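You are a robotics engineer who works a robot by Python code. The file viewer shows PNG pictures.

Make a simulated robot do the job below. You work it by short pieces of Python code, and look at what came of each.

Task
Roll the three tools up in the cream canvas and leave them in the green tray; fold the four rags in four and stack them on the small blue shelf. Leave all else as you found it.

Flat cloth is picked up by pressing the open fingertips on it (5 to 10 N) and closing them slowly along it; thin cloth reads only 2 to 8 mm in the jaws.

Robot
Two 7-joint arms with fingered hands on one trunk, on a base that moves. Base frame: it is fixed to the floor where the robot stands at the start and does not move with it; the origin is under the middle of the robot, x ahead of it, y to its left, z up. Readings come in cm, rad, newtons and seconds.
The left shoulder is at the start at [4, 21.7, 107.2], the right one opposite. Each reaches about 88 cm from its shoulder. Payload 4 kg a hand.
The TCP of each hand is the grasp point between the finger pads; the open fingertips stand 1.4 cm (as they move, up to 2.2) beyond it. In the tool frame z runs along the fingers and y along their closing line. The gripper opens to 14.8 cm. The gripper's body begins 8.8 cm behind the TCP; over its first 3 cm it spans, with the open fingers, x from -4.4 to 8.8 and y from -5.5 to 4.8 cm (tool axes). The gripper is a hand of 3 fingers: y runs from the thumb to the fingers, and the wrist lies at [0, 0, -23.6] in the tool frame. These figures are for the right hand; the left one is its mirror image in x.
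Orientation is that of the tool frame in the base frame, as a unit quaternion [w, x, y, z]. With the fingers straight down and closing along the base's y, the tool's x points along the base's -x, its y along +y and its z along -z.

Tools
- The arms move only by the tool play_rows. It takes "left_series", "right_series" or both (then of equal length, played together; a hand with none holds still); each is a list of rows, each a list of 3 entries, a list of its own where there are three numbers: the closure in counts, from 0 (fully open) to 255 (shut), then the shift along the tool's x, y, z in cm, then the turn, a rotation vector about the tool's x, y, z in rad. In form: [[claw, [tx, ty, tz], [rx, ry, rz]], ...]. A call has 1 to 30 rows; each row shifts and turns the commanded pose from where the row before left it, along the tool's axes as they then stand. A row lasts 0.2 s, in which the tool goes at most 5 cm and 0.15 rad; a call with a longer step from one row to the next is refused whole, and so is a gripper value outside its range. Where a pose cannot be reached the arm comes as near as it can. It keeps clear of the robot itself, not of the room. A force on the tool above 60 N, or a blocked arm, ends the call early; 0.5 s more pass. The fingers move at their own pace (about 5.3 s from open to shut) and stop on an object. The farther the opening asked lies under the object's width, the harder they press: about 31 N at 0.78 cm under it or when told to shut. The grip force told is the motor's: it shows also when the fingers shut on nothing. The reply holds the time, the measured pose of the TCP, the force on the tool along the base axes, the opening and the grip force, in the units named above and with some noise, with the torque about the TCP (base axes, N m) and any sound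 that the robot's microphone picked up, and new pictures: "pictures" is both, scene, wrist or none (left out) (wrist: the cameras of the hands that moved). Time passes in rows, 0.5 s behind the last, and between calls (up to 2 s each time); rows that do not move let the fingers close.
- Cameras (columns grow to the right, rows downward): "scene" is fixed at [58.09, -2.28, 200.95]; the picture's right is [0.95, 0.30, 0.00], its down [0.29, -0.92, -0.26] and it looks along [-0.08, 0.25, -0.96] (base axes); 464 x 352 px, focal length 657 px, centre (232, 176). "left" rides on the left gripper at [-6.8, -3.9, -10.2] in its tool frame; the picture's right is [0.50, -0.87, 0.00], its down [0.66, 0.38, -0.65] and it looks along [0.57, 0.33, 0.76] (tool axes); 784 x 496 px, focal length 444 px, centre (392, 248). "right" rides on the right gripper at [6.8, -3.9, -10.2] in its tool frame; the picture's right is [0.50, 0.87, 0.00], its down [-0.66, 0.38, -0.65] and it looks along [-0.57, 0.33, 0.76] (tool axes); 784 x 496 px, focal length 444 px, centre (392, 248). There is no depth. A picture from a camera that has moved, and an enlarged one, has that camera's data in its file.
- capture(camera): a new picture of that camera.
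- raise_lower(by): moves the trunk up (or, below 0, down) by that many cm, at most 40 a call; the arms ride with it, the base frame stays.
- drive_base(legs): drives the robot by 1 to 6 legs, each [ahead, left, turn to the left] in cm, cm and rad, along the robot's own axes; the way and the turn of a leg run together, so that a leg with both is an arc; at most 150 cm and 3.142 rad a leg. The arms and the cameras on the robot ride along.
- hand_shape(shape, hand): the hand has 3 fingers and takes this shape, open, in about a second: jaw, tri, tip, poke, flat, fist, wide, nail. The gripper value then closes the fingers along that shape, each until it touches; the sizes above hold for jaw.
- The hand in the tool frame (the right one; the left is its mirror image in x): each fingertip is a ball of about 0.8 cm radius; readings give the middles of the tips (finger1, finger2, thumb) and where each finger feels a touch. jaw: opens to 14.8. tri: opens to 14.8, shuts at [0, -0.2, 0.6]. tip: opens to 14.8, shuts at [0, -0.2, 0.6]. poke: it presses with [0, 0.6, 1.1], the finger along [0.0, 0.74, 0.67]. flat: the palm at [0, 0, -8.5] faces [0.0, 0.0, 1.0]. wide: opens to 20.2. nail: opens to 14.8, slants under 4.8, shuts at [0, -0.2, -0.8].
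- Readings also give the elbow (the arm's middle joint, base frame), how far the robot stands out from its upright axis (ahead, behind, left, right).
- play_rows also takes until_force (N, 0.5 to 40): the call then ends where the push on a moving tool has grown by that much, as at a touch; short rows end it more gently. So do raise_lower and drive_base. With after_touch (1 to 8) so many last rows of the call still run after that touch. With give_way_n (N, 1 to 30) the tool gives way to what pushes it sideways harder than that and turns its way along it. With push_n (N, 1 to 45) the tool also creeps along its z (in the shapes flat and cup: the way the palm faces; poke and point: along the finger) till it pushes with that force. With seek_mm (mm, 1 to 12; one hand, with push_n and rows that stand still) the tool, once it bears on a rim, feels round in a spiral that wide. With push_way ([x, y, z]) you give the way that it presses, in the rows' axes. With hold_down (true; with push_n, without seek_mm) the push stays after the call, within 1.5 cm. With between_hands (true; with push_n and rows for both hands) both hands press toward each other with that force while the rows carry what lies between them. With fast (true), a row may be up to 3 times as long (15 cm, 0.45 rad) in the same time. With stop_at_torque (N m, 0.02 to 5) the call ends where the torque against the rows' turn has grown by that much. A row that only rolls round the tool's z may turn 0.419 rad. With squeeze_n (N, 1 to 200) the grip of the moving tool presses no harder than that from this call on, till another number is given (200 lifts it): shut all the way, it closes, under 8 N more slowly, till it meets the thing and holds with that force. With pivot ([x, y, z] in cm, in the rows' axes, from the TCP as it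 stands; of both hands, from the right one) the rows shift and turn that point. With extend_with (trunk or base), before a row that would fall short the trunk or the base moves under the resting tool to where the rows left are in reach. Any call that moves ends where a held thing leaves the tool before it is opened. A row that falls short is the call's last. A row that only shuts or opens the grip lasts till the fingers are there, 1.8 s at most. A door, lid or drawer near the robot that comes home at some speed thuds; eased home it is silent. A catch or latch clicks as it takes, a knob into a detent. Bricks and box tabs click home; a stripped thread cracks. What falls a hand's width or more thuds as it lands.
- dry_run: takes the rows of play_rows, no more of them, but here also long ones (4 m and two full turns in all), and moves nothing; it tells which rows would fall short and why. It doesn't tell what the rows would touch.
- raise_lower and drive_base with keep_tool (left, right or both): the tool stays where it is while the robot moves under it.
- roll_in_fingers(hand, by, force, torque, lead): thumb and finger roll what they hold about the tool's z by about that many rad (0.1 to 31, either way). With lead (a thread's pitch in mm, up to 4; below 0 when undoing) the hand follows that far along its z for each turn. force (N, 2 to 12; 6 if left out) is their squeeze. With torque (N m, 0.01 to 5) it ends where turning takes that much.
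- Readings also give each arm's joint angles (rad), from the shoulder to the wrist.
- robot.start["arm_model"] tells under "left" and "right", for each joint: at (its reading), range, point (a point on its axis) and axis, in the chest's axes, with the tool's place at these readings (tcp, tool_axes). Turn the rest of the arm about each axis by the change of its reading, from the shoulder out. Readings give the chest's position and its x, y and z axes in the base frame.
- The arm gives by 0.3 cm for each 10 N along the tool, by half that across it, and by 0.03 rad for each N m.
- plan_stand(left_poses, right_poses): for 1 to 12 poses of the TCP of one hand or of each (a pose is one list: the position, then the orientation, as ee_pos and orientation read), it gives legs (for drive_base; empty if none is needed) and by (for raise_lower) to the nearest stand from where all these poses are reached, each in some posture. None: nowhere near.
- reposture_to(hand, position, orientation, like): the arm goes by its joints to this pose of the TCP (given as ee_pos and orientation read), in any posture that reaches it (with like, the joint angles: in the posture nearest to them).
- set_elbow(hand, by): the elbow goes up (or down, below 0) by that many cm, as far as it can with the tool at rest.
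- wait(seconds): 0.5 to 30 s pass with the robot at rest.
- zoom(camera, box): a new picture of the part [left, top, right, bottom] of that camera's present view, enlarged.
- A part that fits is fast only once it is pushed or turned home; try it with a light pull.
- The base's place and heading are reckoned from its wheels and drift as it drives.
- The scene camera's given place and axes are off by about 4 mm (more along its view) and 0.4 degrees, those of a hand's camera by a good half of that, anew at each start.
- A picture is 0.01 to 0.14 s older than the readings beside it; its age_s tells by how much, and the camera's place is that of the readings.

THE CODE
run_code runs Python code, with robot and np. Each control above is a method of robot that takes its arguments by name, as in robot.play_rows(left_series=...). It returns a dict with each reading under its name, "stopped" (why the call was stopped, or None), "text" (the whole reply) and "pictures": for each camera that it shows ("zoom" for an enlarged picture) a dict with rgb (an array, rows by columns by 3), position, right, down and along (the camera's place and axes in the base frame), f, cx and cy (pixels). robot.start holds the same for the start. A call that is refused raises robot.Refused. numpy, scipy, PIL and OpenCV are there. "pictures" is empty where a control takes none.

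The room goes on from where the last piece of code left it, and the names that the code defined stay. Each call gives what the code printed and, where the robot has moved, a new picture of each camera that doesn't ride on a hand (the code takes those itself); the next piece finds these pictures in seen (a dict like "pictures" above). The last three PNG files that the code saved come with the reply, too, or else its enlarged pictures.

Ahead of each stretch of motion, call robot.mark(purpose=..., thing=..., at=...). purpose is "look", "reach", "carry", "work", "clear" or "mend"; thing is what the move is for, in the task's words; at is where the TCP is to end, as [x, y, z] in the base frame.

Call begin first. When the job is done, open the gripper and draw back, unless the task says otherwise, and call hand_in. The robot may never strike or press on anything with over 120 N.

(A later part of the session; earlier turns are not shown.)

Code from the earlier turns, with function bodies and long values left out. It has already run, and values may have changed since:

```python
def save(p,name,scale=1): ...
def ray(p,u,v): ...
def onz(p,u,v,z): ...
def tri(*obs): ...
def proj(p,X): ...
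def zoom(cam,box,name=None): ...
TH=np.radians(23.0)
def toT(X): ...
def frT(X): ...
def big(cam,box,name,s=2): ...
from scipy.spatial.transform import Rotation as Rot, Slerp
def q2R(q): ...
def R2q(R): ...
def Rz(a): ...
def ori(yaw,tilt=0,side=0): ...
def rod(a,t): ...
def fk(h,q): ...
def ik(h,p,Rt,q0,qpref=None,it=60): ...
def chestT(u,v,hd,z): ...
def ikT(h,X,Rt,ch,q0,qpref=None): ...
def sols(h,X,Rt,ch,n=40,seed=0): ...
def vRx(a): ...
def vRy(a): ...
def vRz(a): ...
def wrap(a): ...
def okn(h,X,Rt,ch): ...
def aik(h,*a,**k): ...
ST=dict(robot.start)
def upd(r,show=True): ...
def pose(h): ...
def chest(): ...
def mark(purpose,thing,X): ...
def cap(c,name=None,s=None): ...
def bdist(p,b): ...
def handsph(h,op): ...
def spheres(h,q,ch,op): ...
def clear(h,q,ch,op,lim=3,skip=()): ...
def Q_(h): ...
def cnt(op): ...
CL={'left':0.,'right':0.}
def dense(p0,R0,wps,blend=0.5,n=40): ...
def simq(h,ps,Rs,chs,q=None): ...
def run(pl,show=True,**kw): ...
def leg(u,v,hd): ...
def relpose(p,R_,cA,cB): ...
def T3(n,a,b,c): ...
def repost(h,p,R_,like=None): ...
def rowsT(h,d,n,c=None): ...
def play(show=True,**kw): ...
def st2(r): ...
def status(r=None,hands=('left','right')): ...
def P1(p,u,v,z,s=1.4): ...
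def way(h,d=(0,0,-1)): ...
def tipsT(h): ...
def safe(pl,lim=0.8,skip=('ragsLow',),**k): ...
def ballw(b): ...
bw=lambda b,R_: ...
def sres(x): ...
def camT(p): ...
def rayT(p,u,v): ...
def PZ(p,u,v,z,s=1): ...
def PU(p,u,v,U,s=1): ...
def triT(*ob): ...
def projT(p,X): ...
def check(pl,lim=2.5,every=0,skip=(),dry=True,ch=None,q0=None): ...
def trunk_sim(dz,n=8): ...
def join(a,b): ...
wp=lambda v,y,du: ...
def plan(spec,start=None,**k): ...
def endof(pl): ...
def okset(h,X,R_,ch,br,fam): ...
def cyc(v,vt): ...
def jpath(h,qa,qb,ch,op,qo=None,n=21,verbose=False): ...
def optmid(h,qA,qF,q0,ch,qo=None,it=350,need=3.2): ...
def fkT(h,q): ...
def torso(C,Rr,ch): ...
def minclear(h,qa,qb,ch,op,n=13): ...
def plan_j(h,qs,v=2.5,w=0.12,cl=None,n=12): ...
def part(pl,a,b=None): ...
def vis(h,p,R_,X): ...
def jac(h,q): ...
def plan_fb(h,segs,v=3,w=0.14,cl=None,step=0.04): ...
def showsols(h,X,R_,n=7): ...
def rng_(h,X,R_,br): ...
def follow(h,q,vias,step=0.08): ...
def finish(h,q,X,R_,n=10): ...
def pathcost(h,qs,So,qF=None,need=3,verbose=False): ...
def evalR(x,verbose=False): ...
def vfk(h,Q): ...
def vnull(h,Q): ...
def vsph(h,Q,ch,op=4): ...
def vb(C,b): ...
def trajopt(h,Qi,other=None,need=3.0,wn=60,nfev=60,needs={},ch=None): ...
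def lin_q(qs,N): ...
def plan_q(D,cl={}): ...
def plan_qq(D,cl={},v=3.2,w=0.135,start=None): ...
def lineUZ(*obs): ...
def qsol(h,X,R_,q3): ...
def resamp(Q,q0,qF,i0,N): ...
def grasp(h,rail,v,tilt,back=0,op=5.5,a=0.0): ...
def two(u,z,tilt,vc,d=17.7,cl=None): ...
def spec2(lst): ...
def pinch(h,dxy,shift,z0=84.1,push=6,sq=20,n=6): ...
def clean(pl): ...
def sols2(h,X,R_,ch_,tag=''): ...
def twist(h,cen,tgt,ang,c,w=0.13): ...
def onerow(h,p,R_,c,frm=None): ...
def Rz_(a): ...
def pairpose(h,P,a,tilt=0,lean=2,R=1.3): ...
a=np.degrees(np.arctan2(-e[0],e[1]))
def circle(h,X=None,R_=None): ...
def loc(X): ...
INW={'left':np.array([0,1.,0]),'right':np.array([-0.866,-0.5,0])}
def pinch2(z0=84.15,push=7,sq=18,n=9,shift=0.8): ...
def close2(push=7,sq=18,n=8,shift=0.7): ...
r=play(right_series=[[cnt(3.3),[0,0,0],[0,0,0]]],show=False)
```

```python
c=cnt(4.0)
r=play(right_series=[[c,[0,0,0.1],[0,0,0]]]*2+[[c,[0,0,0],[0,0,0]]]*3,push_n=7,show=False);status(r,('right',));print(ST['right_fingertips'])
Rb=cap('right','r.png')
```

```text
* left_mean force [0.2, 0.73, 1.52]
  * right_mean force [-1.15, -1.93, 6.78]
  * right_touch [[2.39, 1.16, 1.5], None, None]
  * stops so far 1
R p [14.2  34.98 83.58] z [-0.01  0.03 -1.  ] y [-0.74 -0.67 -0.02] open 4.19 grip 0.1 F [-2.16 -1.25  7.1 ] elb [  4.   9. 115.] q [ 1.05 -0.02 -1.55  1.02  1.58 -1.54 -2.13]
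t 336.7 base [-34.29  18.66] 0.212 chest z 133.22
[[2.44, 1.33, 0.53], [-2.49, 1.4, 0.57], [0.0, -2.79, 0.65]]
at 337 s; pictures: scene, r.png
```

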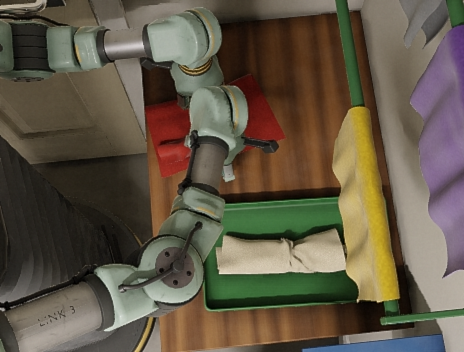

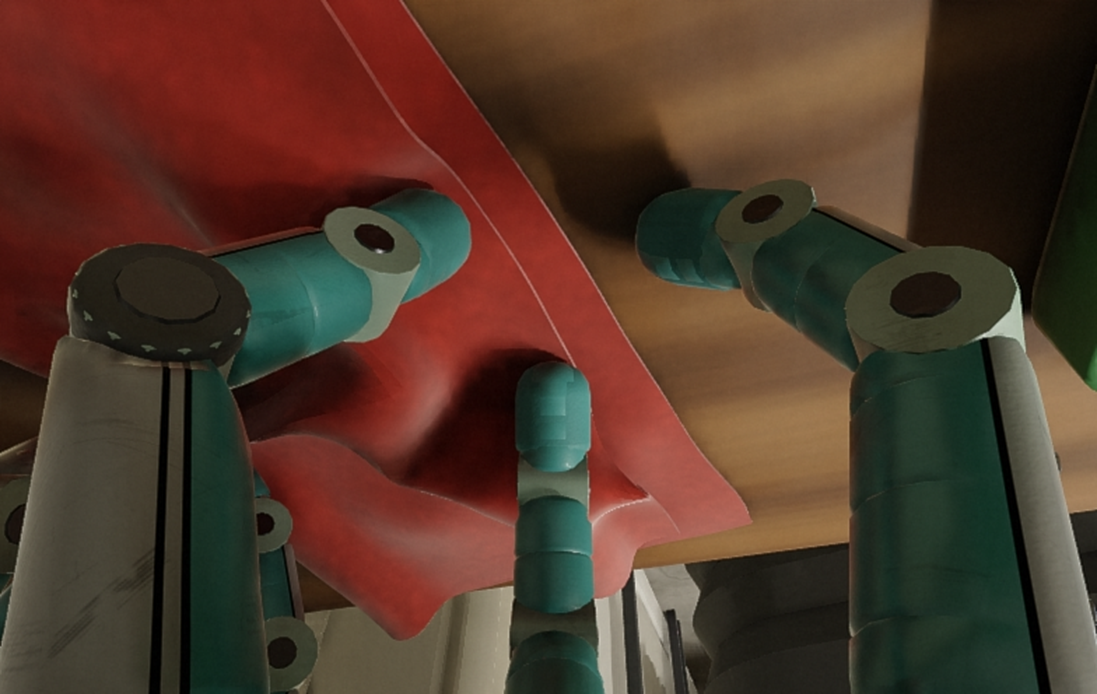

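```python
p0,R0=pose('right');R1=pairpose('right',(0,0,0),a,lean=-0.5)[1];rv=Rot.from_matrix(R0.T@R1).as_rotvec();print(rv)
r=play(right_series=[[c,[0,0,0.03],[float(x) for x in rv/2]]]*2+[[c,[0,0,0],[0,0,0]]]*2,push_n=7,show=False);status(r,('right',));print(ST['right_fingertips'])
n=6
r=play(right_series=[[int(round(k)),[0,0,0],[0,0,0]] for k in np.linspace(c,255,n+1)[1:]]+[[255,[0,0,0],[0,0,0]]],push_n=7,squeeze_n=18,show=False);status(r,('right',));print(ST['right_fingertips'])
Rb=cap('right','r.png');Lb=cap('left','l.png')
```

```text
[-0.02  0.04 -0.01]
  * left_mean force [0.21, 0.56, 1.52]
  * right_mean force [-1.62, -1.08, 8.32]
  * stops so far 1
R p [14.14 35.07 83.72] z [-0.   -0.01 -1.  ] y [-0.74 -0.67  0.01] open 3.88 grip 0.0 F [-1.52 -0.01  6.6 ] elb [  4.  10. 116.] q [ 1.06 -0.05 -1.56  0.98  1.59 -1.58 -2.11]
t 338.1 base [-34.28  18.65] 0.212 chest z 133.22
[[2.44, 1.33, 0.53], [-2.42, 1.34, 0.6], [0.03, -2.89, 0.69]]
  * left_mean force [0.54, 0.7, 2.57]
  * right_mean force [0.37, -0.65, 7.31]
  * stops so far 1
R p [14.23 35.   83.35] z [ 0.   -0.01 -1.  ] y [-0.74 -0.67  0.  ] open 1.55 grip 18.0 F [ 0.49 -0.64  7.7 ] elb [  4.  10. 116.] q [ 1.06 -0.05 -1.57  0.97  1.58 -1.58 -2.12]
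t 341.9 base [-34.28  18.65] 0.212 chest z 133.22
[[0.83, 0.29, 0.24], [-0.34, 0.53, 0.12], [-0.01, -1.03, 0.28]]
at 342 s; pictures: scene, r.png, l.png
```

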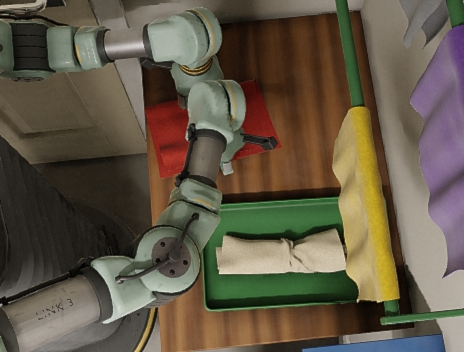

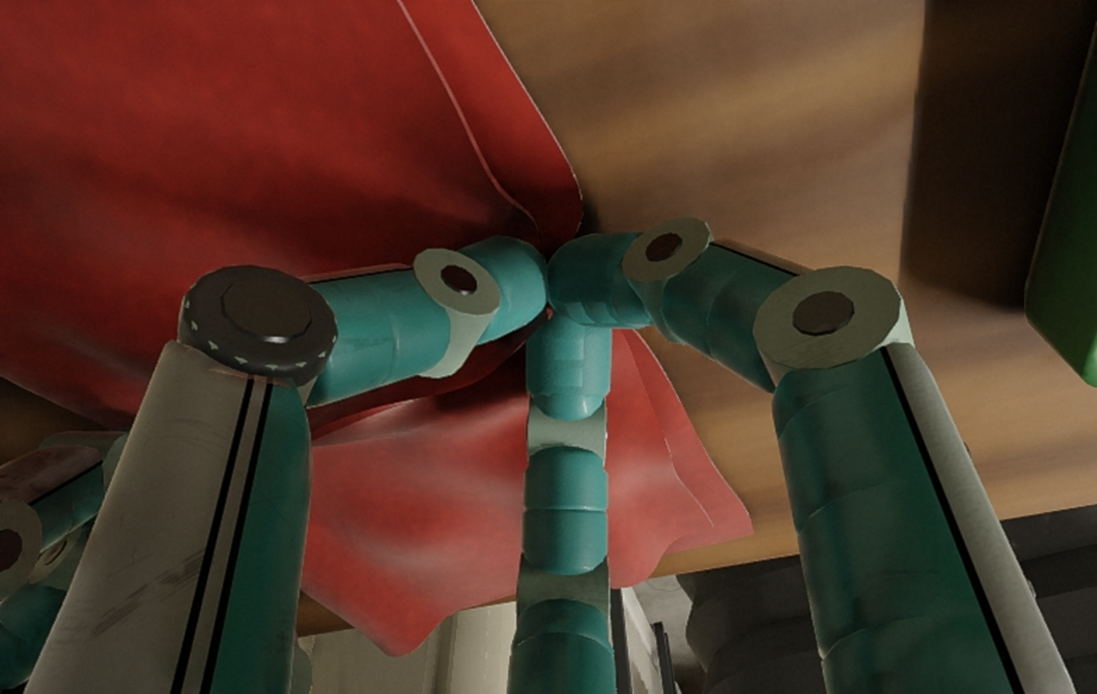

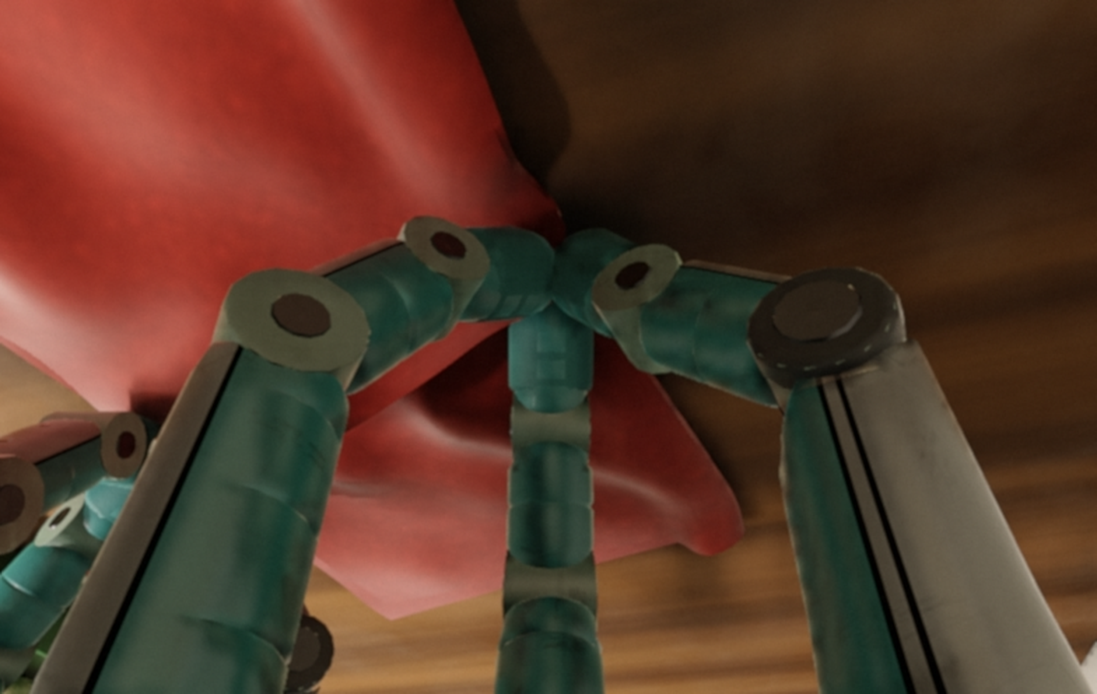

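```python
def pinchpt(h):
    p,R_=pose(h);t=np.array(ST[h+'_fingertips']);o=(t[0]+t[1])/2 if h=='left' else (t[1]+t[2])/2
    return p+R_@o
PL,PR=pinchpt('left'),pinchpt('right');D=np.linalg.norm((PL-PR)[:2]);a=np.degrees(np.arctan2(-(PL-PR)[0],(PL-PR)[1]));print(PL,PR,D,a)
def duo(u,v,z,tilt,a,D,lean=2.5,cl=None):
    e=np.array([-np.sin(np.radians(a)),np.cos(np.radians(a)),0]);c=np.array([u,v,z])
    return {'left':(*pairpose('left',c+e*D/2,a,tilt,lean,0.9),cl),'right':(*pairpose('right',c-e*D/2,a,tilt,lean,0.9),cl)}
cc=(PL+PR)/2
A=plan(spec2([duo(cc[0],cc[1],88,4,a,D+0.2),duo(cc[0]+0.5,cc[1]-0.5,97,25,a,D+0.4),duo(17,34,106,42,a,D+0.4),duo(19,29,111,48,a,D+0.4)]),v=2.5,w=0.1)
sA=check(A,every=3,dry=False)
qA={h:sA[h][-1][0] for h in sA}
def after_drive(st,end):
    b=ST['robot x, y, heading'];b0=toT([b[0],b[1],0]);M=Rz_(np.degrees(st[2]-(b[2]-TH)));b1=np.array([st[0],st[1],0]);b0[2]=0
    return {h:(b1+M@(p-b0),M@R_,c) for h,(p,R_,c) in end.items()}
for st in [(-33,2,0),(-32,6,-0.1),(-31,8,-0.2)]:
    c2=chestT(*st,133.2);s0=after_drive(st,endof(A));print('=====',st,s0['left'][0],s0['right'][0])
    B=plan(spec2([duo(23,-4,111,48,0,D+.4),duo(32,-12,110.5,48,0,D+.4),duo(39.5,-12,108,46,0,D+.4),duo(33,-12,100.5,42,0,D+.4),duo(29,-12,97.8,38,0,D+.4)]),v=3,start=s0)
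    sB=check(B,every=0,dry=False,ch=c2,q0=qA);print('  min q2',min(s[0][1] for s in sB['left']).round(2),'min q4',min(s[0][3] for s in sB['left']).round(2),min(s[0][3] for s in sB['right']).round(2),'R q7',min(s[0][6] for s in sB['right']).round(2))
```

```text
[11.72 46.42 83.11] [14.29 35.3  83.15] 11.421582808666212 13.043661622975522
   0 [ 0.52  0.15 -0.36  1.37  1.16 -2.27 -0.41] [-16.09  49.67 103.16] 0.01 {'handle': ('elbow', 1.5)}
   3 [ 0.5   0.14 -0.29  1.6   1.31 -2.53 -0.21] [-16.61  49.61 102.82] 0.0 {'handle': ('elbow', 1.6)}
   6 [ 0.43  0.17 -0.3   1.95  1.23 -2.52 -0.16] [-18.93  49.98 101.63] 0.0 {'handle': ('elbow', 1.2)}
   9 [ 0.45  0.12 -0.38  2.11  1.09 -2.51 -0.12] [-17.79  48.21 101.79] 0.0 {}
   12 [ 0.51  0.05 -0.5   2.17  0.92 -2.5  -0.07] [-15.27  45.64 102.82] 0.0 {}
   15 [ 0.58 -0.06 -0.57  2.15  0.84 -2.54 -0.03] [-12.59  42.19 104.4 ] 0.02 {}
left 15 rows; end q [ 0.58 -0.06 -0.57  2.15  0.84 -2.54 -0.03] elb [-12.59  42.19 104.4 ] maxerr 0.02 close: {'handle': ('elbow', 1.2, 6)}
   0 [ 1.05 -0.07 -1.56  0.93  1.58 -1.57 -2.15] [  3.72  10.71 115.4 ] 0.02 {}
   3 [ 1.13  0.06 -1.56  1.26  1.58 -1.62 -1.96] [  6.35   6.52 117.84] 0.0 {}
   6 [ 1.23  0.15 -1.63  1.65  1.39 -1.72 -1.59] [  8.24   3.48 121.01] 0.0 {}
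   9 [ 1.32  0.26 -1.66  1.9   1.29 -1.85 -1.39] [  9.48  -0.14 124.03] 0.0 {}
   12 [ 1.38  0.38 -1.66  2.09  1.22 -1.94 -1.3 ] [  9.89  -4.62 126.55] 0.0 {}
   15 [ 1.44  0.51 -1.64  2.2   1.2  -1.95 -1.32] [  9.52  -9.08 128.66] 0.02 {}
right 15 rows; end q [ 1.44  0.51 -1.64  2.2   1.2  -1.95 -1.32] elb [  9.52  -9.08 128.66] maxerr 0.02 close: {}
arm-arm (1.1, 'wrist', 'wrist', 0)
===== (-33, 2, 0) [ 20.73   7.3  111.37] [ 20.93  -5.45 111.37]
left 14 rows; end q [ 0.81 -0.12 -0.91  1.33  0.63 -1.79 -0.07] elb [ -2.05  16.92 109.98] maxerr 0.01 close: {'ragsLow': ('fing', 0.2, 6), 'bracket': ('body', -0.2, 8), 'railLow': ('body', 1.8, 8)}
right 14 rows; end q [ 1.24  0.71 -1.63  1.73  0.98 -1.24 -2.  ] elb [ -1.47 -41.32 123.72] maxerr 0.02 close: {'right': ('elbow', -11.3, 6)}
arm-arm (2.7, 'wrist', 'wrist', 0)
  min q2 -0.16 min q4 1.07 1.51 R q7 -2.18
===== (-32, 6, -0.1) [ 21.99   5.91 111.37] [ 20.92  -6.8  111.37]
left 14 rows; end q [ 0.79 -0.11 -0.89  1.35  0.62 -1.87  0.03] elb [  0.03  18.18 109.52] maxerr 0.01 close: {'ragsLow': ('tip', 0.2, 4), 'bracket': ('body', -0.3, 8), 'railLow': ('body', 1.7, 8)}
right 14 rows; end q [ 1.25  0.68 -1.63  1.68  1.   -1.15 -2.14] elb [ -4.05 -39.25 123.72] maxerr 0.01 close: {'right': ('elbow', -9.5, 5)}
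arm-arm (2.7, 'wrist', 'wrist', 0)
  min q2 -0.13 min q4 1.12 1.45 R q7 -2.31
===== (-31, 8, -0.2) [ 22.71   2.52 111.37] [ 20.38 -10.02 111.37]
left 13 rows; end q [ 0.76 -0.06 -0.84  1.43  0.62 -1.97  0.11] elb [  1.75  18.77 108.37] maxerr 0.01 close: {'ragsLow': ('fing', 0.1, 5), 'bracket': ('body', -0.1, 7), 'railLow': ('body', 2.0, 7)}
right 13 rows; end q [ 1.26  0.6  -1.63  1.62  1.02 -1.1  -2.25] elb [ -5.71 -37.7  123.49] maxerr 0.02 close: {'right': ('elbow', -8.1, 4)}
arm-arm (2.7, 'wrist', 'wrist', 1)
  min q2 -0.13 min q4 1.24 1.38 R q7 -2.41
at 342 s; pictures: none, as the robot has not moved
```

```python
A=plan(spec2([duo(cc[0],cc[1]-0.5,88,4,a,D+0.2),duo(cc[0]+1,cc[1]-2.5,97,25,a,D+0.4),duo(17,33,106,42,a,D+0.4),duo(19,29,111,48,a,D+0.4)]),v=2.0,w=0.1)
sA=check(A,every=0,dry=False)
mark('work','red rag',(19,29,111))
r=run(part(A,0,4))
Rb=cap('right','r.png');Lb=cap('left','l.png')
```

```text
left 17 rows; end q [ 0.59 -0.05 -0.58  2.15  0.84 -2.54 -0.02] elb [-12.54  42.36 104.45] maxerr 0.01 close: {'handle': ('elbow', 1.5, 0)}
right 17 rows; end q [ 1.43  0.51 -1.63  2.2   1.2  -1.96 -1.33] elb [  9.48  -9.11 128.38] maxerr 0.02 close: {}
arm-arm (1.1, 'wrist', 'wrist', 0)
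  * stops so far 1
L p [11.66 46.08 90.16] z [ 0.14 -0.01 -0.99] y [ 0.22 -0.97  0.04] open 0.56 grip 17.8 F [ 0.28 -0.12  0.5 ] elb [-17.  49. 102.] q [ 0.47  0.14 -0.31  1.7   1.32 -2.55 -0.16]
R p [14.46 33.83 89.99] z [ 0.12  0.07 -0.99] y [-0.72 -0.68 -0.13] open 1.49 grip 18.0 F [-0.29 -0.42  0.2 ] elb [  7.   5. 118.] q [ 1.15  0.11 -1.57  1.39  1.54 -1.64 -1.87]
t 343.3 base [-34.29  18.66] 0.212 chest z 133.22
at 343 s; pictures: scene, r.png, l.png
```

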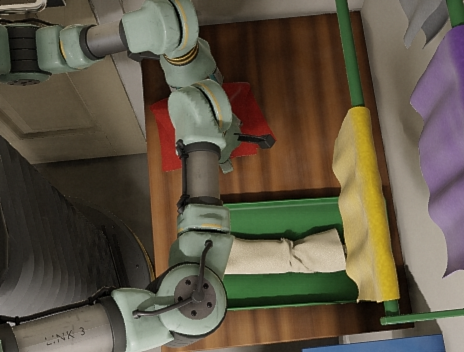

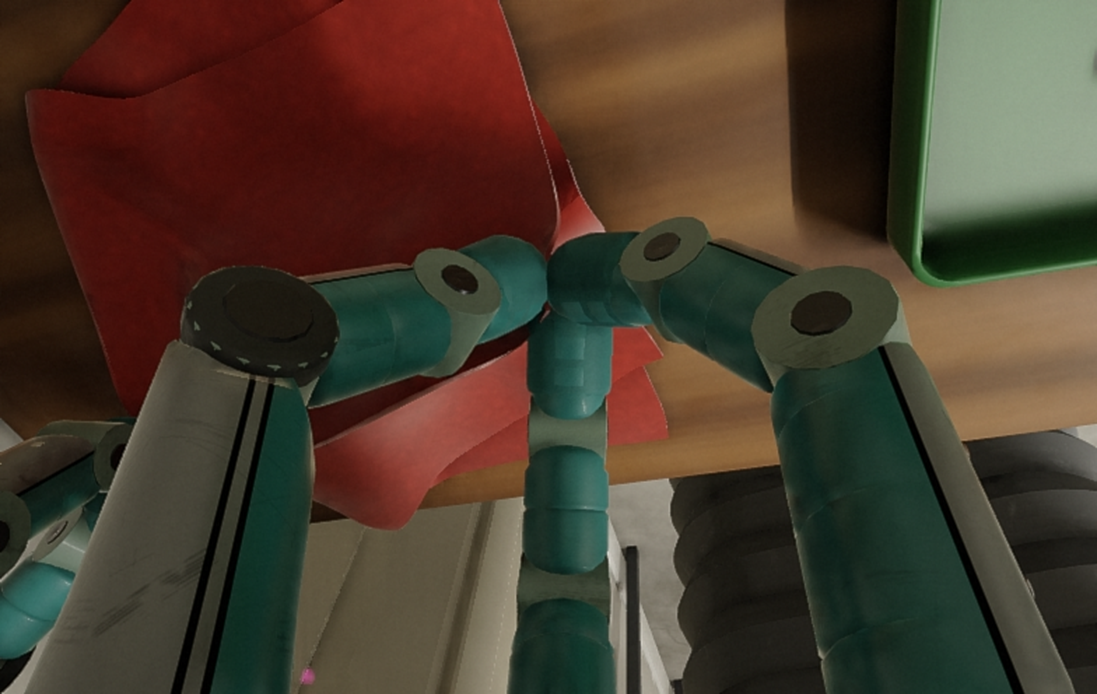

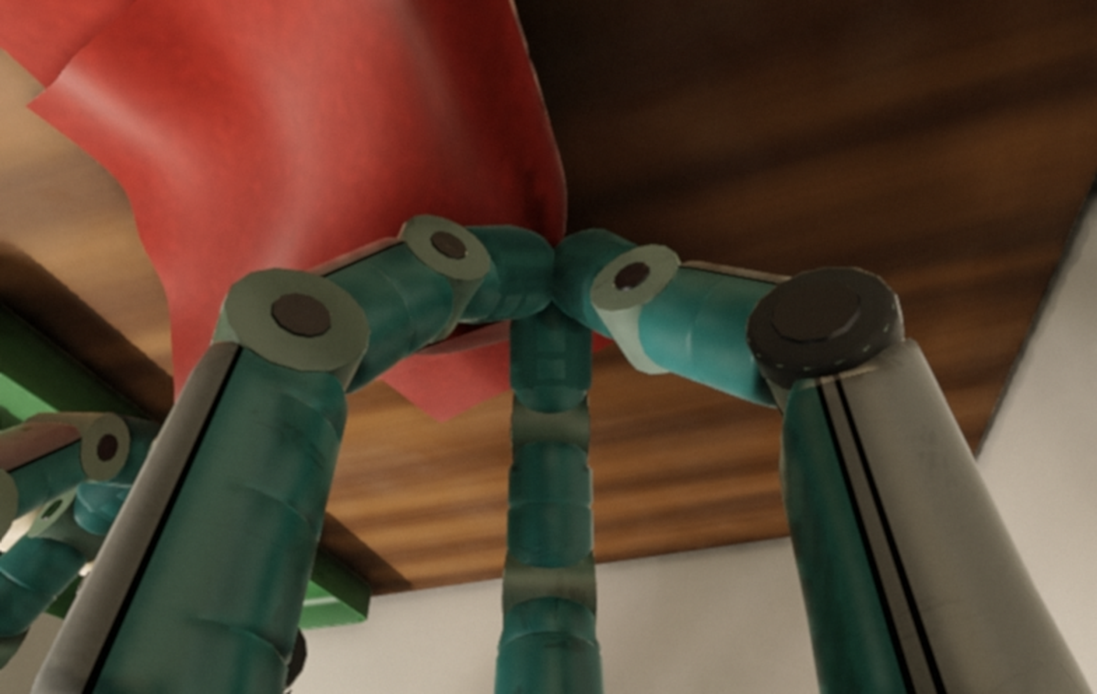

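```python
Zb2=big('scene',[130,45,290,205],'a.png',2)
print('R: near bottom corner',PZ(Rb,667,437,82.2,1.4),'near hem pt',PZ(Rb,644,365,82.2,1.4),'hem',PZ(Rb,570,165,82.2,1.4),PZ(Rb,532,100,82.2,1.4),'L far corner',PZ(Lb,443,420,82.2,1.4),'L near top corner',PZ(Lb,27,106,82.5,1.4))
Z1=zoom('right',[300,20,520,330],'b.png');Z2=zoom('left',[200,100,500,330],'c.png')
```

```text
R: near bottom corner [ 3.19 33.06 82.2 ] near hem pt [ 6.93 33.21 82.2 ] hem [14.87 33.83 82.2 ] [16.99 34.37 82.2 ] L far corner [24.73 37.25 82.2 ] L near top corner [ 6.85 32.96 82.5 ]
at 343 s; pictures: a.png, b.png, c.png
```

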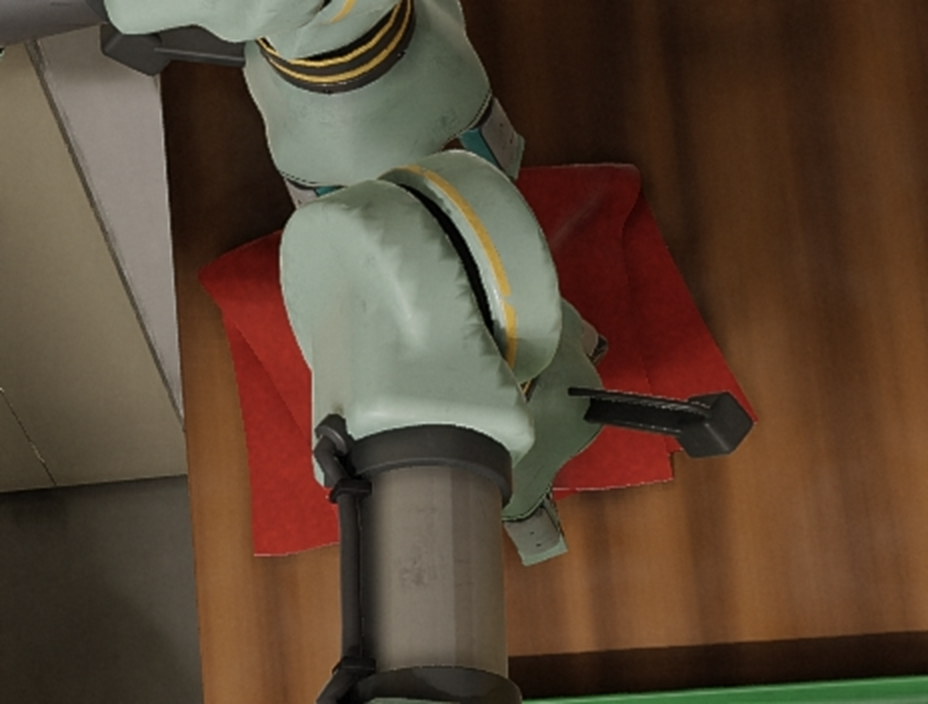

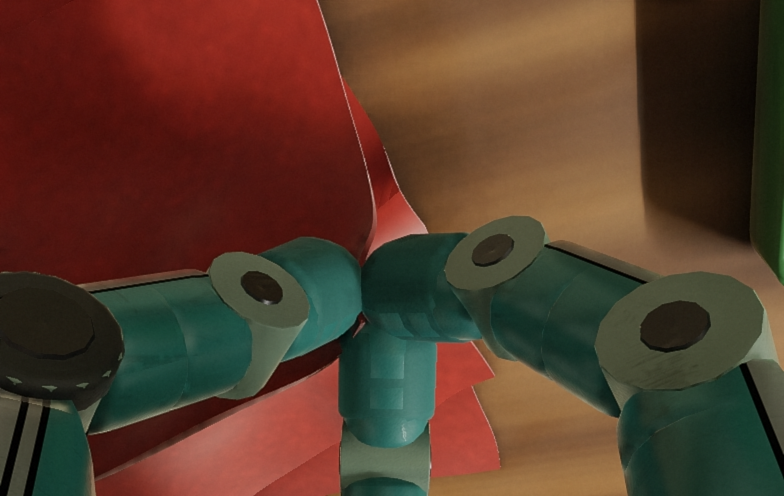

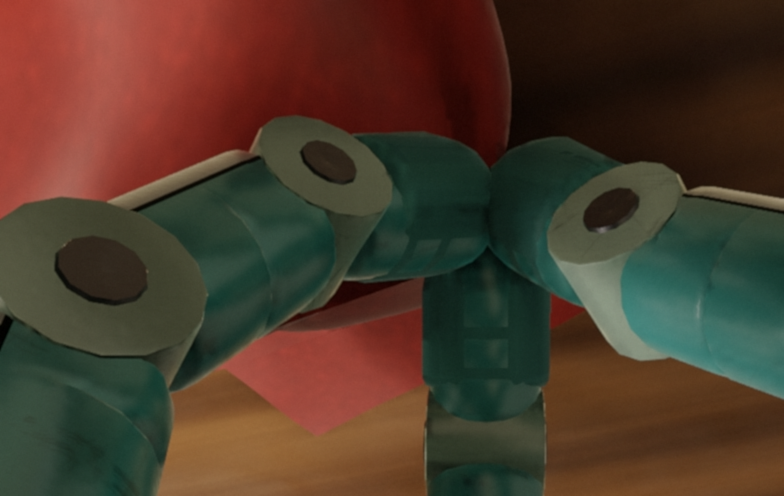

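```python
mark('mend','red rag',(12.9,40.6,85.5))
B=plan(spec2([duo(cc[0],cc[1]-0.3,85.3,0,a,D+0.3,lean=1.5)]),v=0.8,w=0.05)
r=run(B)
Rb=cap('right','r.png');Lb=cap('left','l.png');Zb2=big('scene',[130,45,290,205],'a.png',2)
```

```text
* stops so far 1
L p [11.64 46.78 85.88] z [ 0.01 -0.02 -1.  ] y [ 0.23 -0.97  0.03] open 0.56 grip 18.4 F [0.39 0.16 0.8 ] elb [-16.  50. 103.] q [ 0.52  0.14 -0.34  1.47  1.26 -2.44 -0.27]
R p [14.47 34.41 85.89] z [-0.01  0.03 -1.  ] y [-0.73 -0.68 -0.01] open 1.49 grip 18.4 F [-0.17 -0.15  1.2 ] elb [  5.   8. 116.] q [ 1.09  0.02 -1.54  1.11  1.61 -1.61 -2.08]
t 345.4 base [-34.29  18.66] 0.212 chest z 133.22
at 345 s; pictures: scene, r.png, l.png, a.png
```

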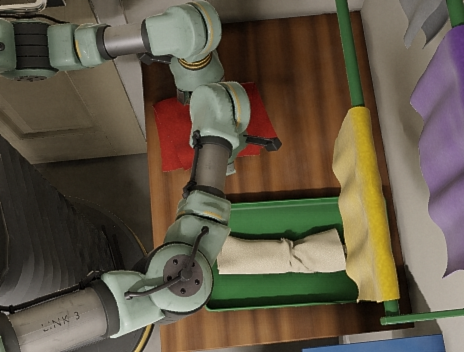

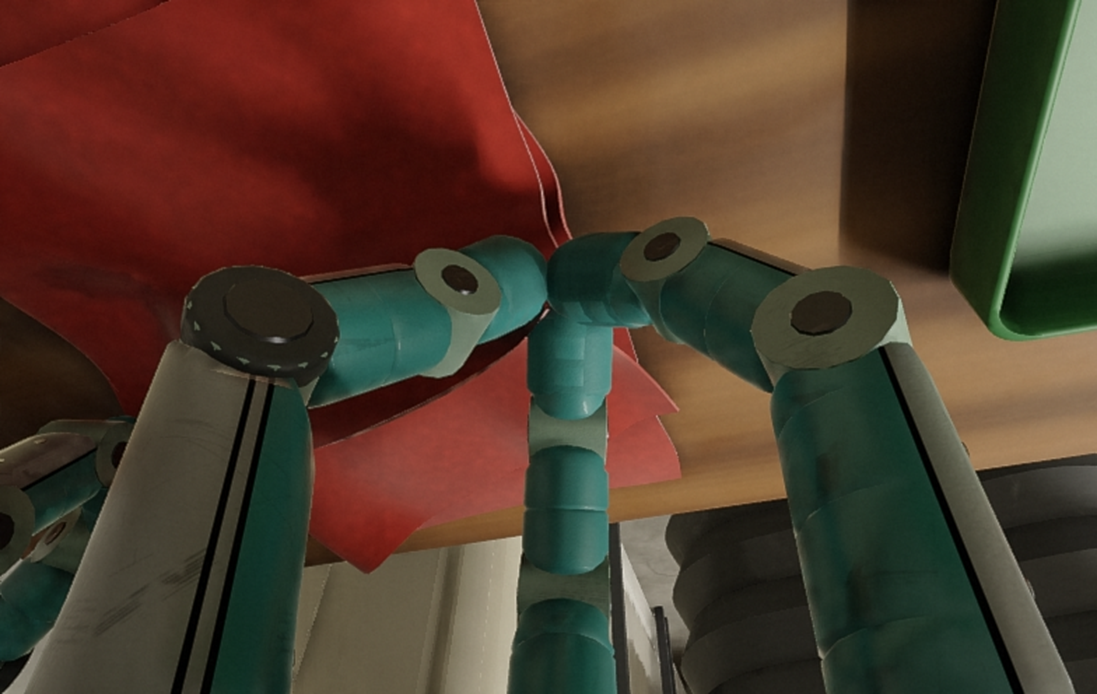

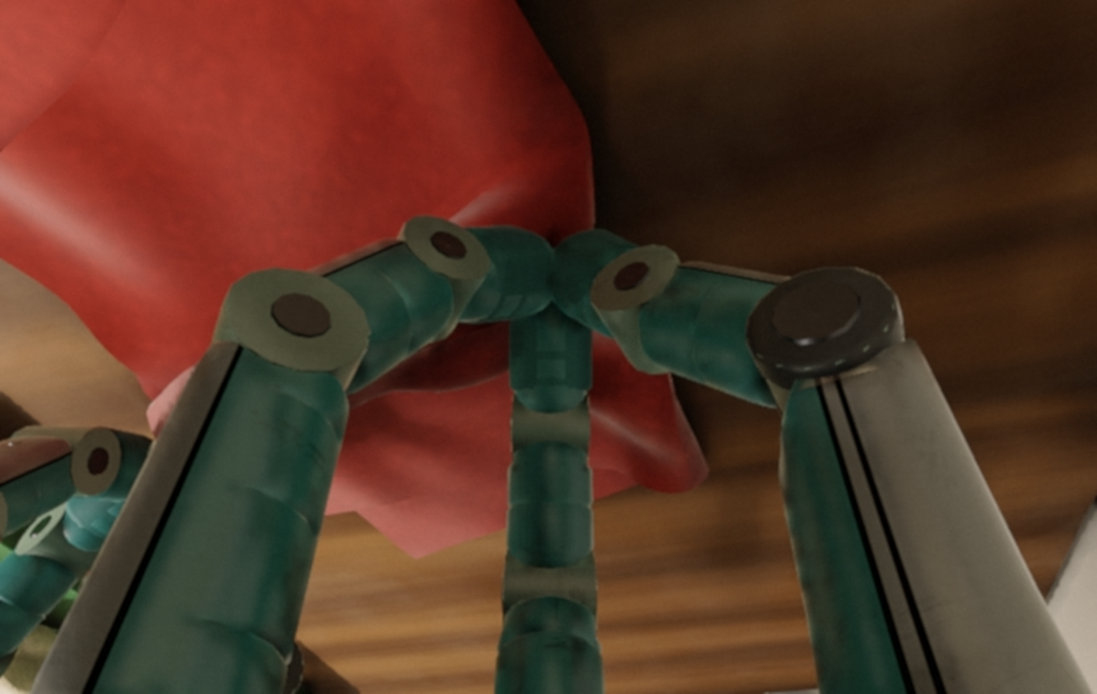

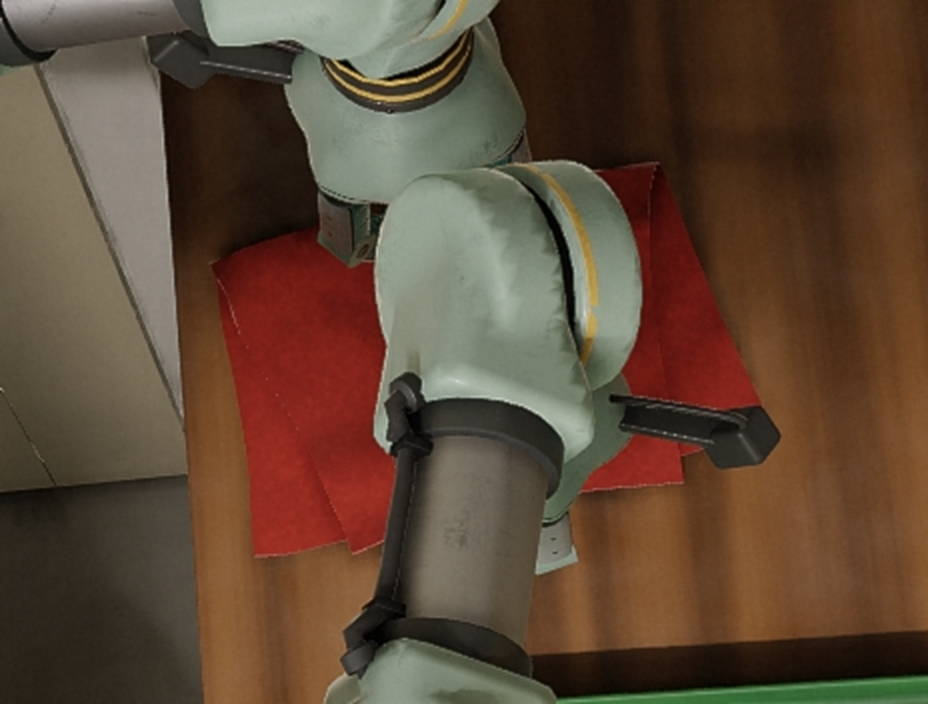

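```python
def openrows(h,op0,op1,n,dz=0):
    dR=(op1-op0)/2
    return [[int(round(k)),[float(x) for x in -INW[h]*0.5*dR/n+np.array([0,0,dz/n])],[0,0,0]] for k in np.linspace(cnt(op0),cnt(op1),n+1)[1:]]
mark('mend','red rag',(14.6,33.5,85.6))
r=play(right_series=openrows('right',0.4,4.2,4,0.3),left_series=[[255,[0,0,0.3],[0,0,0]]]*4)
Rb=cap('right','r.png');Zb2=big('scene',[130,45,290,205],'a.png',2);print('rim',PZ(Rb,1000,200,84.6,1.4))
```

```text
* stops so far 1
L p [11.68 46.72 84.68] z [ 0.01 -0.02 -1.  ] y [ 0.23 -0.97  0.03] open 0.59 grip 18.5 F [0.76 0.   1.2 ] elb [-16.  50. 103.] q [ 0.51  0.15 -0.35  1.44  1.22 -2.36 -0.33]
R p [14.66 33.46 85.5 ] z [-0.    0.03 -1.  ] y [-0.73 -0.68 -0.02] open 3.94 grip 0.1 F [-0.53  0.55  1.3 ] elb [  5.   7. 116.] q [ 1.08  0.04 -1.54  1.13  1.6  -1.6  -2.08]
t 346.7 base [-34.28  18.65] 0.212 chest z 133.22
rim [14.2  24.56 84.6 ]
at 347 s; pictures: scene, r.png, a.png
```

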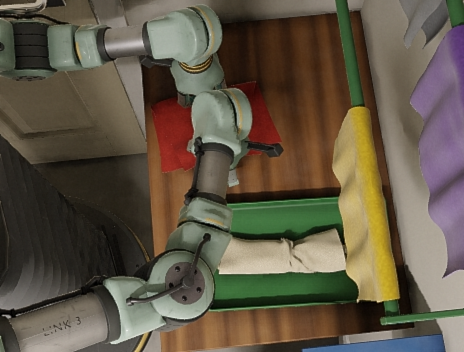

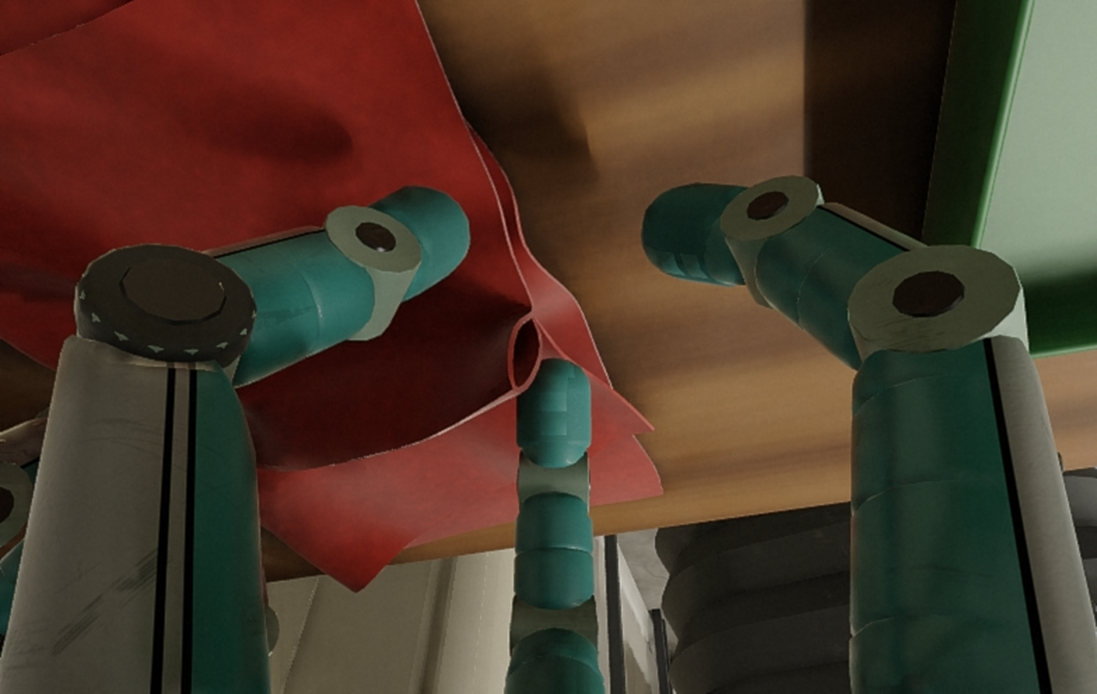

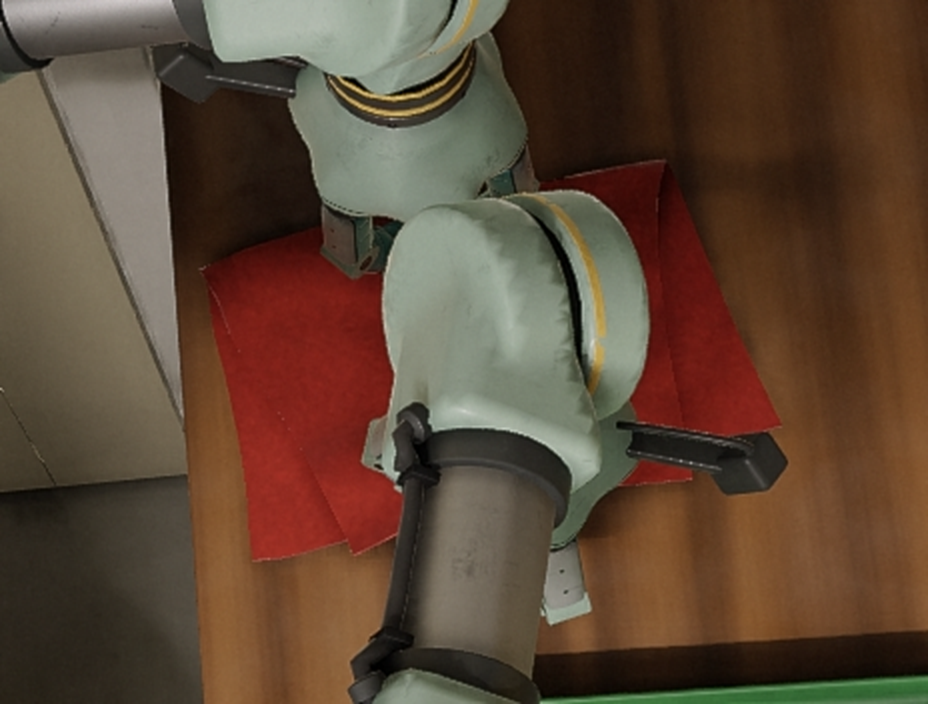

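```python
mark('mend','red rag',(14.2,32.6,83.9))
c=cnt(4.0)
r=play(right_series=rowsT('right',(-0.9,0.0,-0.5),2,c)+rowsT('right',(0.3,0.05,-1.2),3,c),show=False);status(r,('right',))
rows=openrows('right',4.0,9.2,12)
for rw in rows: rw[1]=[0.8*x for x in rw[1]]
r=play(right_series=rows,show=False);status(r,('right',));print(ST['right_fingertips'])
Rb=cap('right','r.png');Zb2=big('scene',[130,45,290,205],'a.png',2)
```

```text
* stops so far 1
R p [14.14 33.48 83.83] z [-0.01  0.03 -1.  ] y [-0.73 -0.68 -0.01] open 3.91 grip 0.0 F [-1.04  0.11  1.3 ] elb [  5.   7. 115.] q [ 1.05  0.03 -1.55  1.1   1.57 -1.57 -2.1 ]
t 348.3 base [-34.28  18.65] 0.212 chest z 133.22
  * stops so far 1
R p [14.4  32.48 83.78] z [-0.    0.03 -1.  ] y [-0.73 -0.68 -0.02] open 9.27 grip 0.0 F [-0.29  0.34  0.8 ] elb [  5.   6. 115.] q [ 1.05  0.06 -1.55  1.13  1.57 -1.57 -2.1 ]
t 353.2 base [-34.28  18.65] 0.212 chest z 133.22
[[4.71, 2.7, 0.63], [-4.73, 2.67, 0.59], [0.09, -5.39, 0.55]]
at 353 s; pictures: scene, r.png, a.png
```

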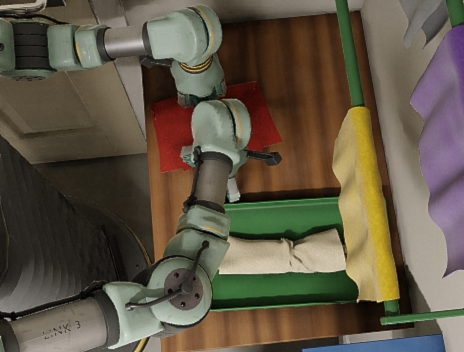

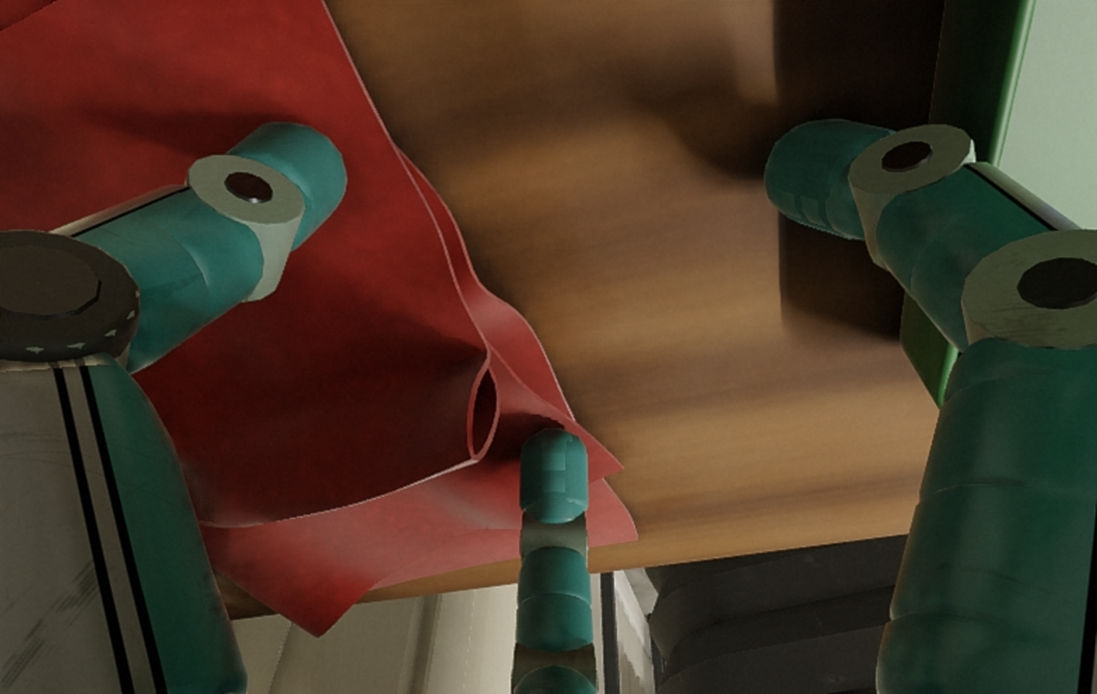

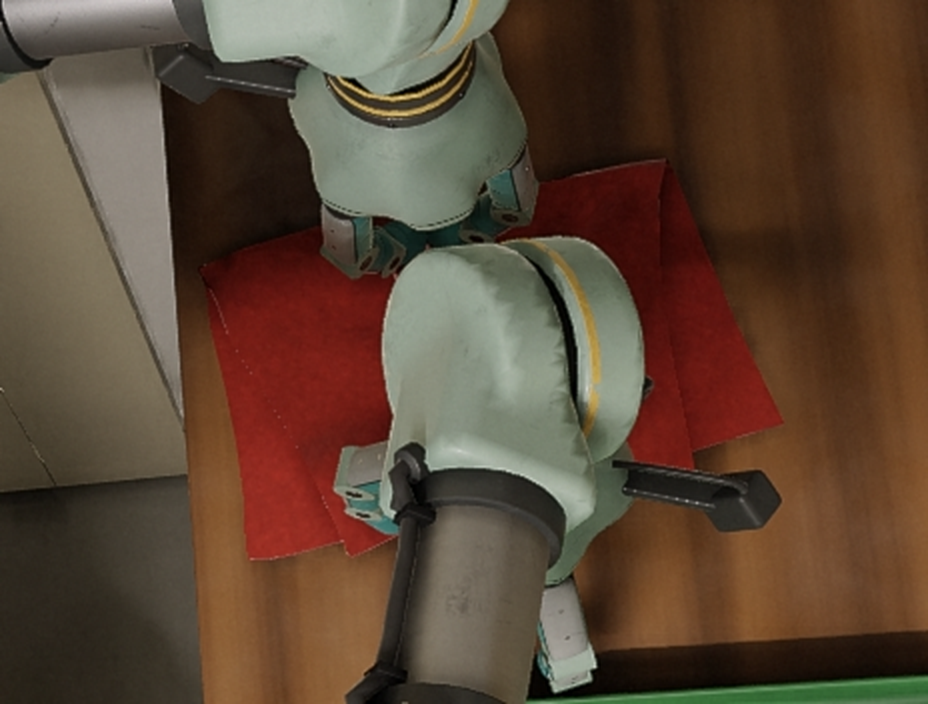

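```python
p0,R0=pose('right');R1=pairpose('right',(0,0,0),a,lean=-0.7)[1];rv=Rot.from_matrix(R0.T@R1).as_rotvec()
n=8;dv=R0.T@np.array([-0.45,1.15,0.12])
rows=[[cnt(3.5),[float(x) for x in dv/n],[float(x) for x in rv/n]] for i in range(n)]
r=play(right_series=rows,show=False);status(r,('right',))
c=cnt(3.5)
r=play(right_series=[[c,[0,0,0.12],[0,0,0]]]*2+[[c,[0,0,0],[0,0,0]]]*3,push_n=2.5,show=False);status(r,('right',))
Rb=cap('right','r.png')
```

```text
* stops so far 1
R p [14.02 33.57 83.91] z [-0.   -0.01 -1.  ] y [-0.73 -0.68  0.01] open 2.33 grip 1.8 F [ 0.4 -0.6  0.8] elb [  5.   8. 116.] q [ 1.06  0.   -1.56  1.06  1.59 -1.61 -2.08]
t 355.5 base [-34.28  18.65] 0.212 chest z 133.22
  * left_mean force [0.85, 0.39, 1.25]
  * right_mean force [-0.08, -0.24, 1.91]
  * stops so far 1
R p [14.06 33.61 83.67] z [-0.   -0.01 -1.  ] y [-0.73 -0.68  0.01] open 2.17 grip 0.6 F [-0.54  0.01  2.2 ] elb [  4.   9. 115.] q [ 1.06 -0.   -1.56  1.05  1.58 -1.61 -2.09]
t 356.7 base [-34.28  18.65] 0.212 chest z 133.22
at 357 s; pictures: scene, r.png
```

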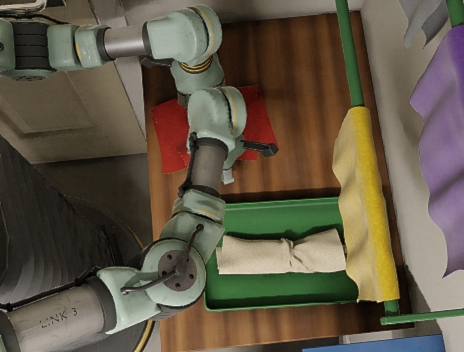

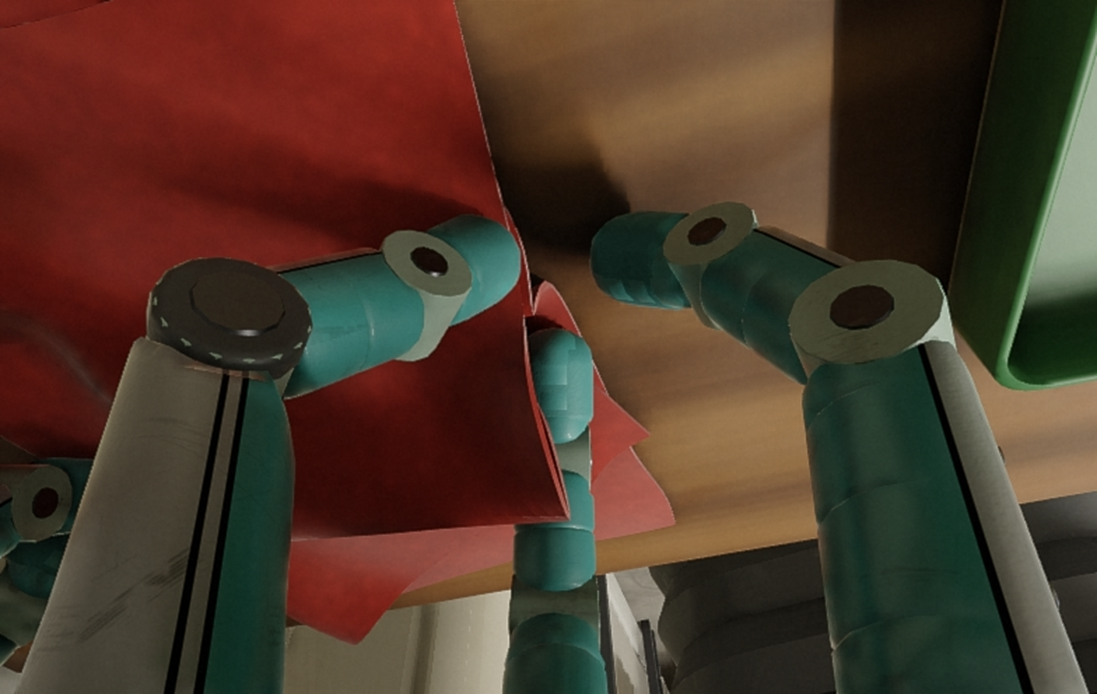

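```python
rows=openrows('right',2.3,9.0,10)
for rw in rows: rw[1]=[0.75*x for x in rw[1]]
r=play(right_series=rows,push_n=2.5,show=False);status(r,('right',));print(ST['right_fingertips'])
Rb=cap('right','r.png');Zb2=big('scene',[130,45,290,205],'a.png',2)
```

```text
* stops so far 1
R p [14.36 32.39 83.6 ] z [-0.   -0.01 -1.  ] y [-0.73 -0.68  0.01] open 6.04 grip 6.6 F [-0.04  0.67  1.3 ] elb [  5.   7. 115.] q [ 1.06  0.03 -1.56  1.09  1.58 -1.61 -2.09]
t 359.4 base [-34.29  18.66] 0.212 chest z 133.22
[[2.37, 1.38, 0.23], [-2.76, 1.59, 0.35], [-0.01, -3.93, 0.55]]
at 360 s; pictures: scene, r.png, a.png
```

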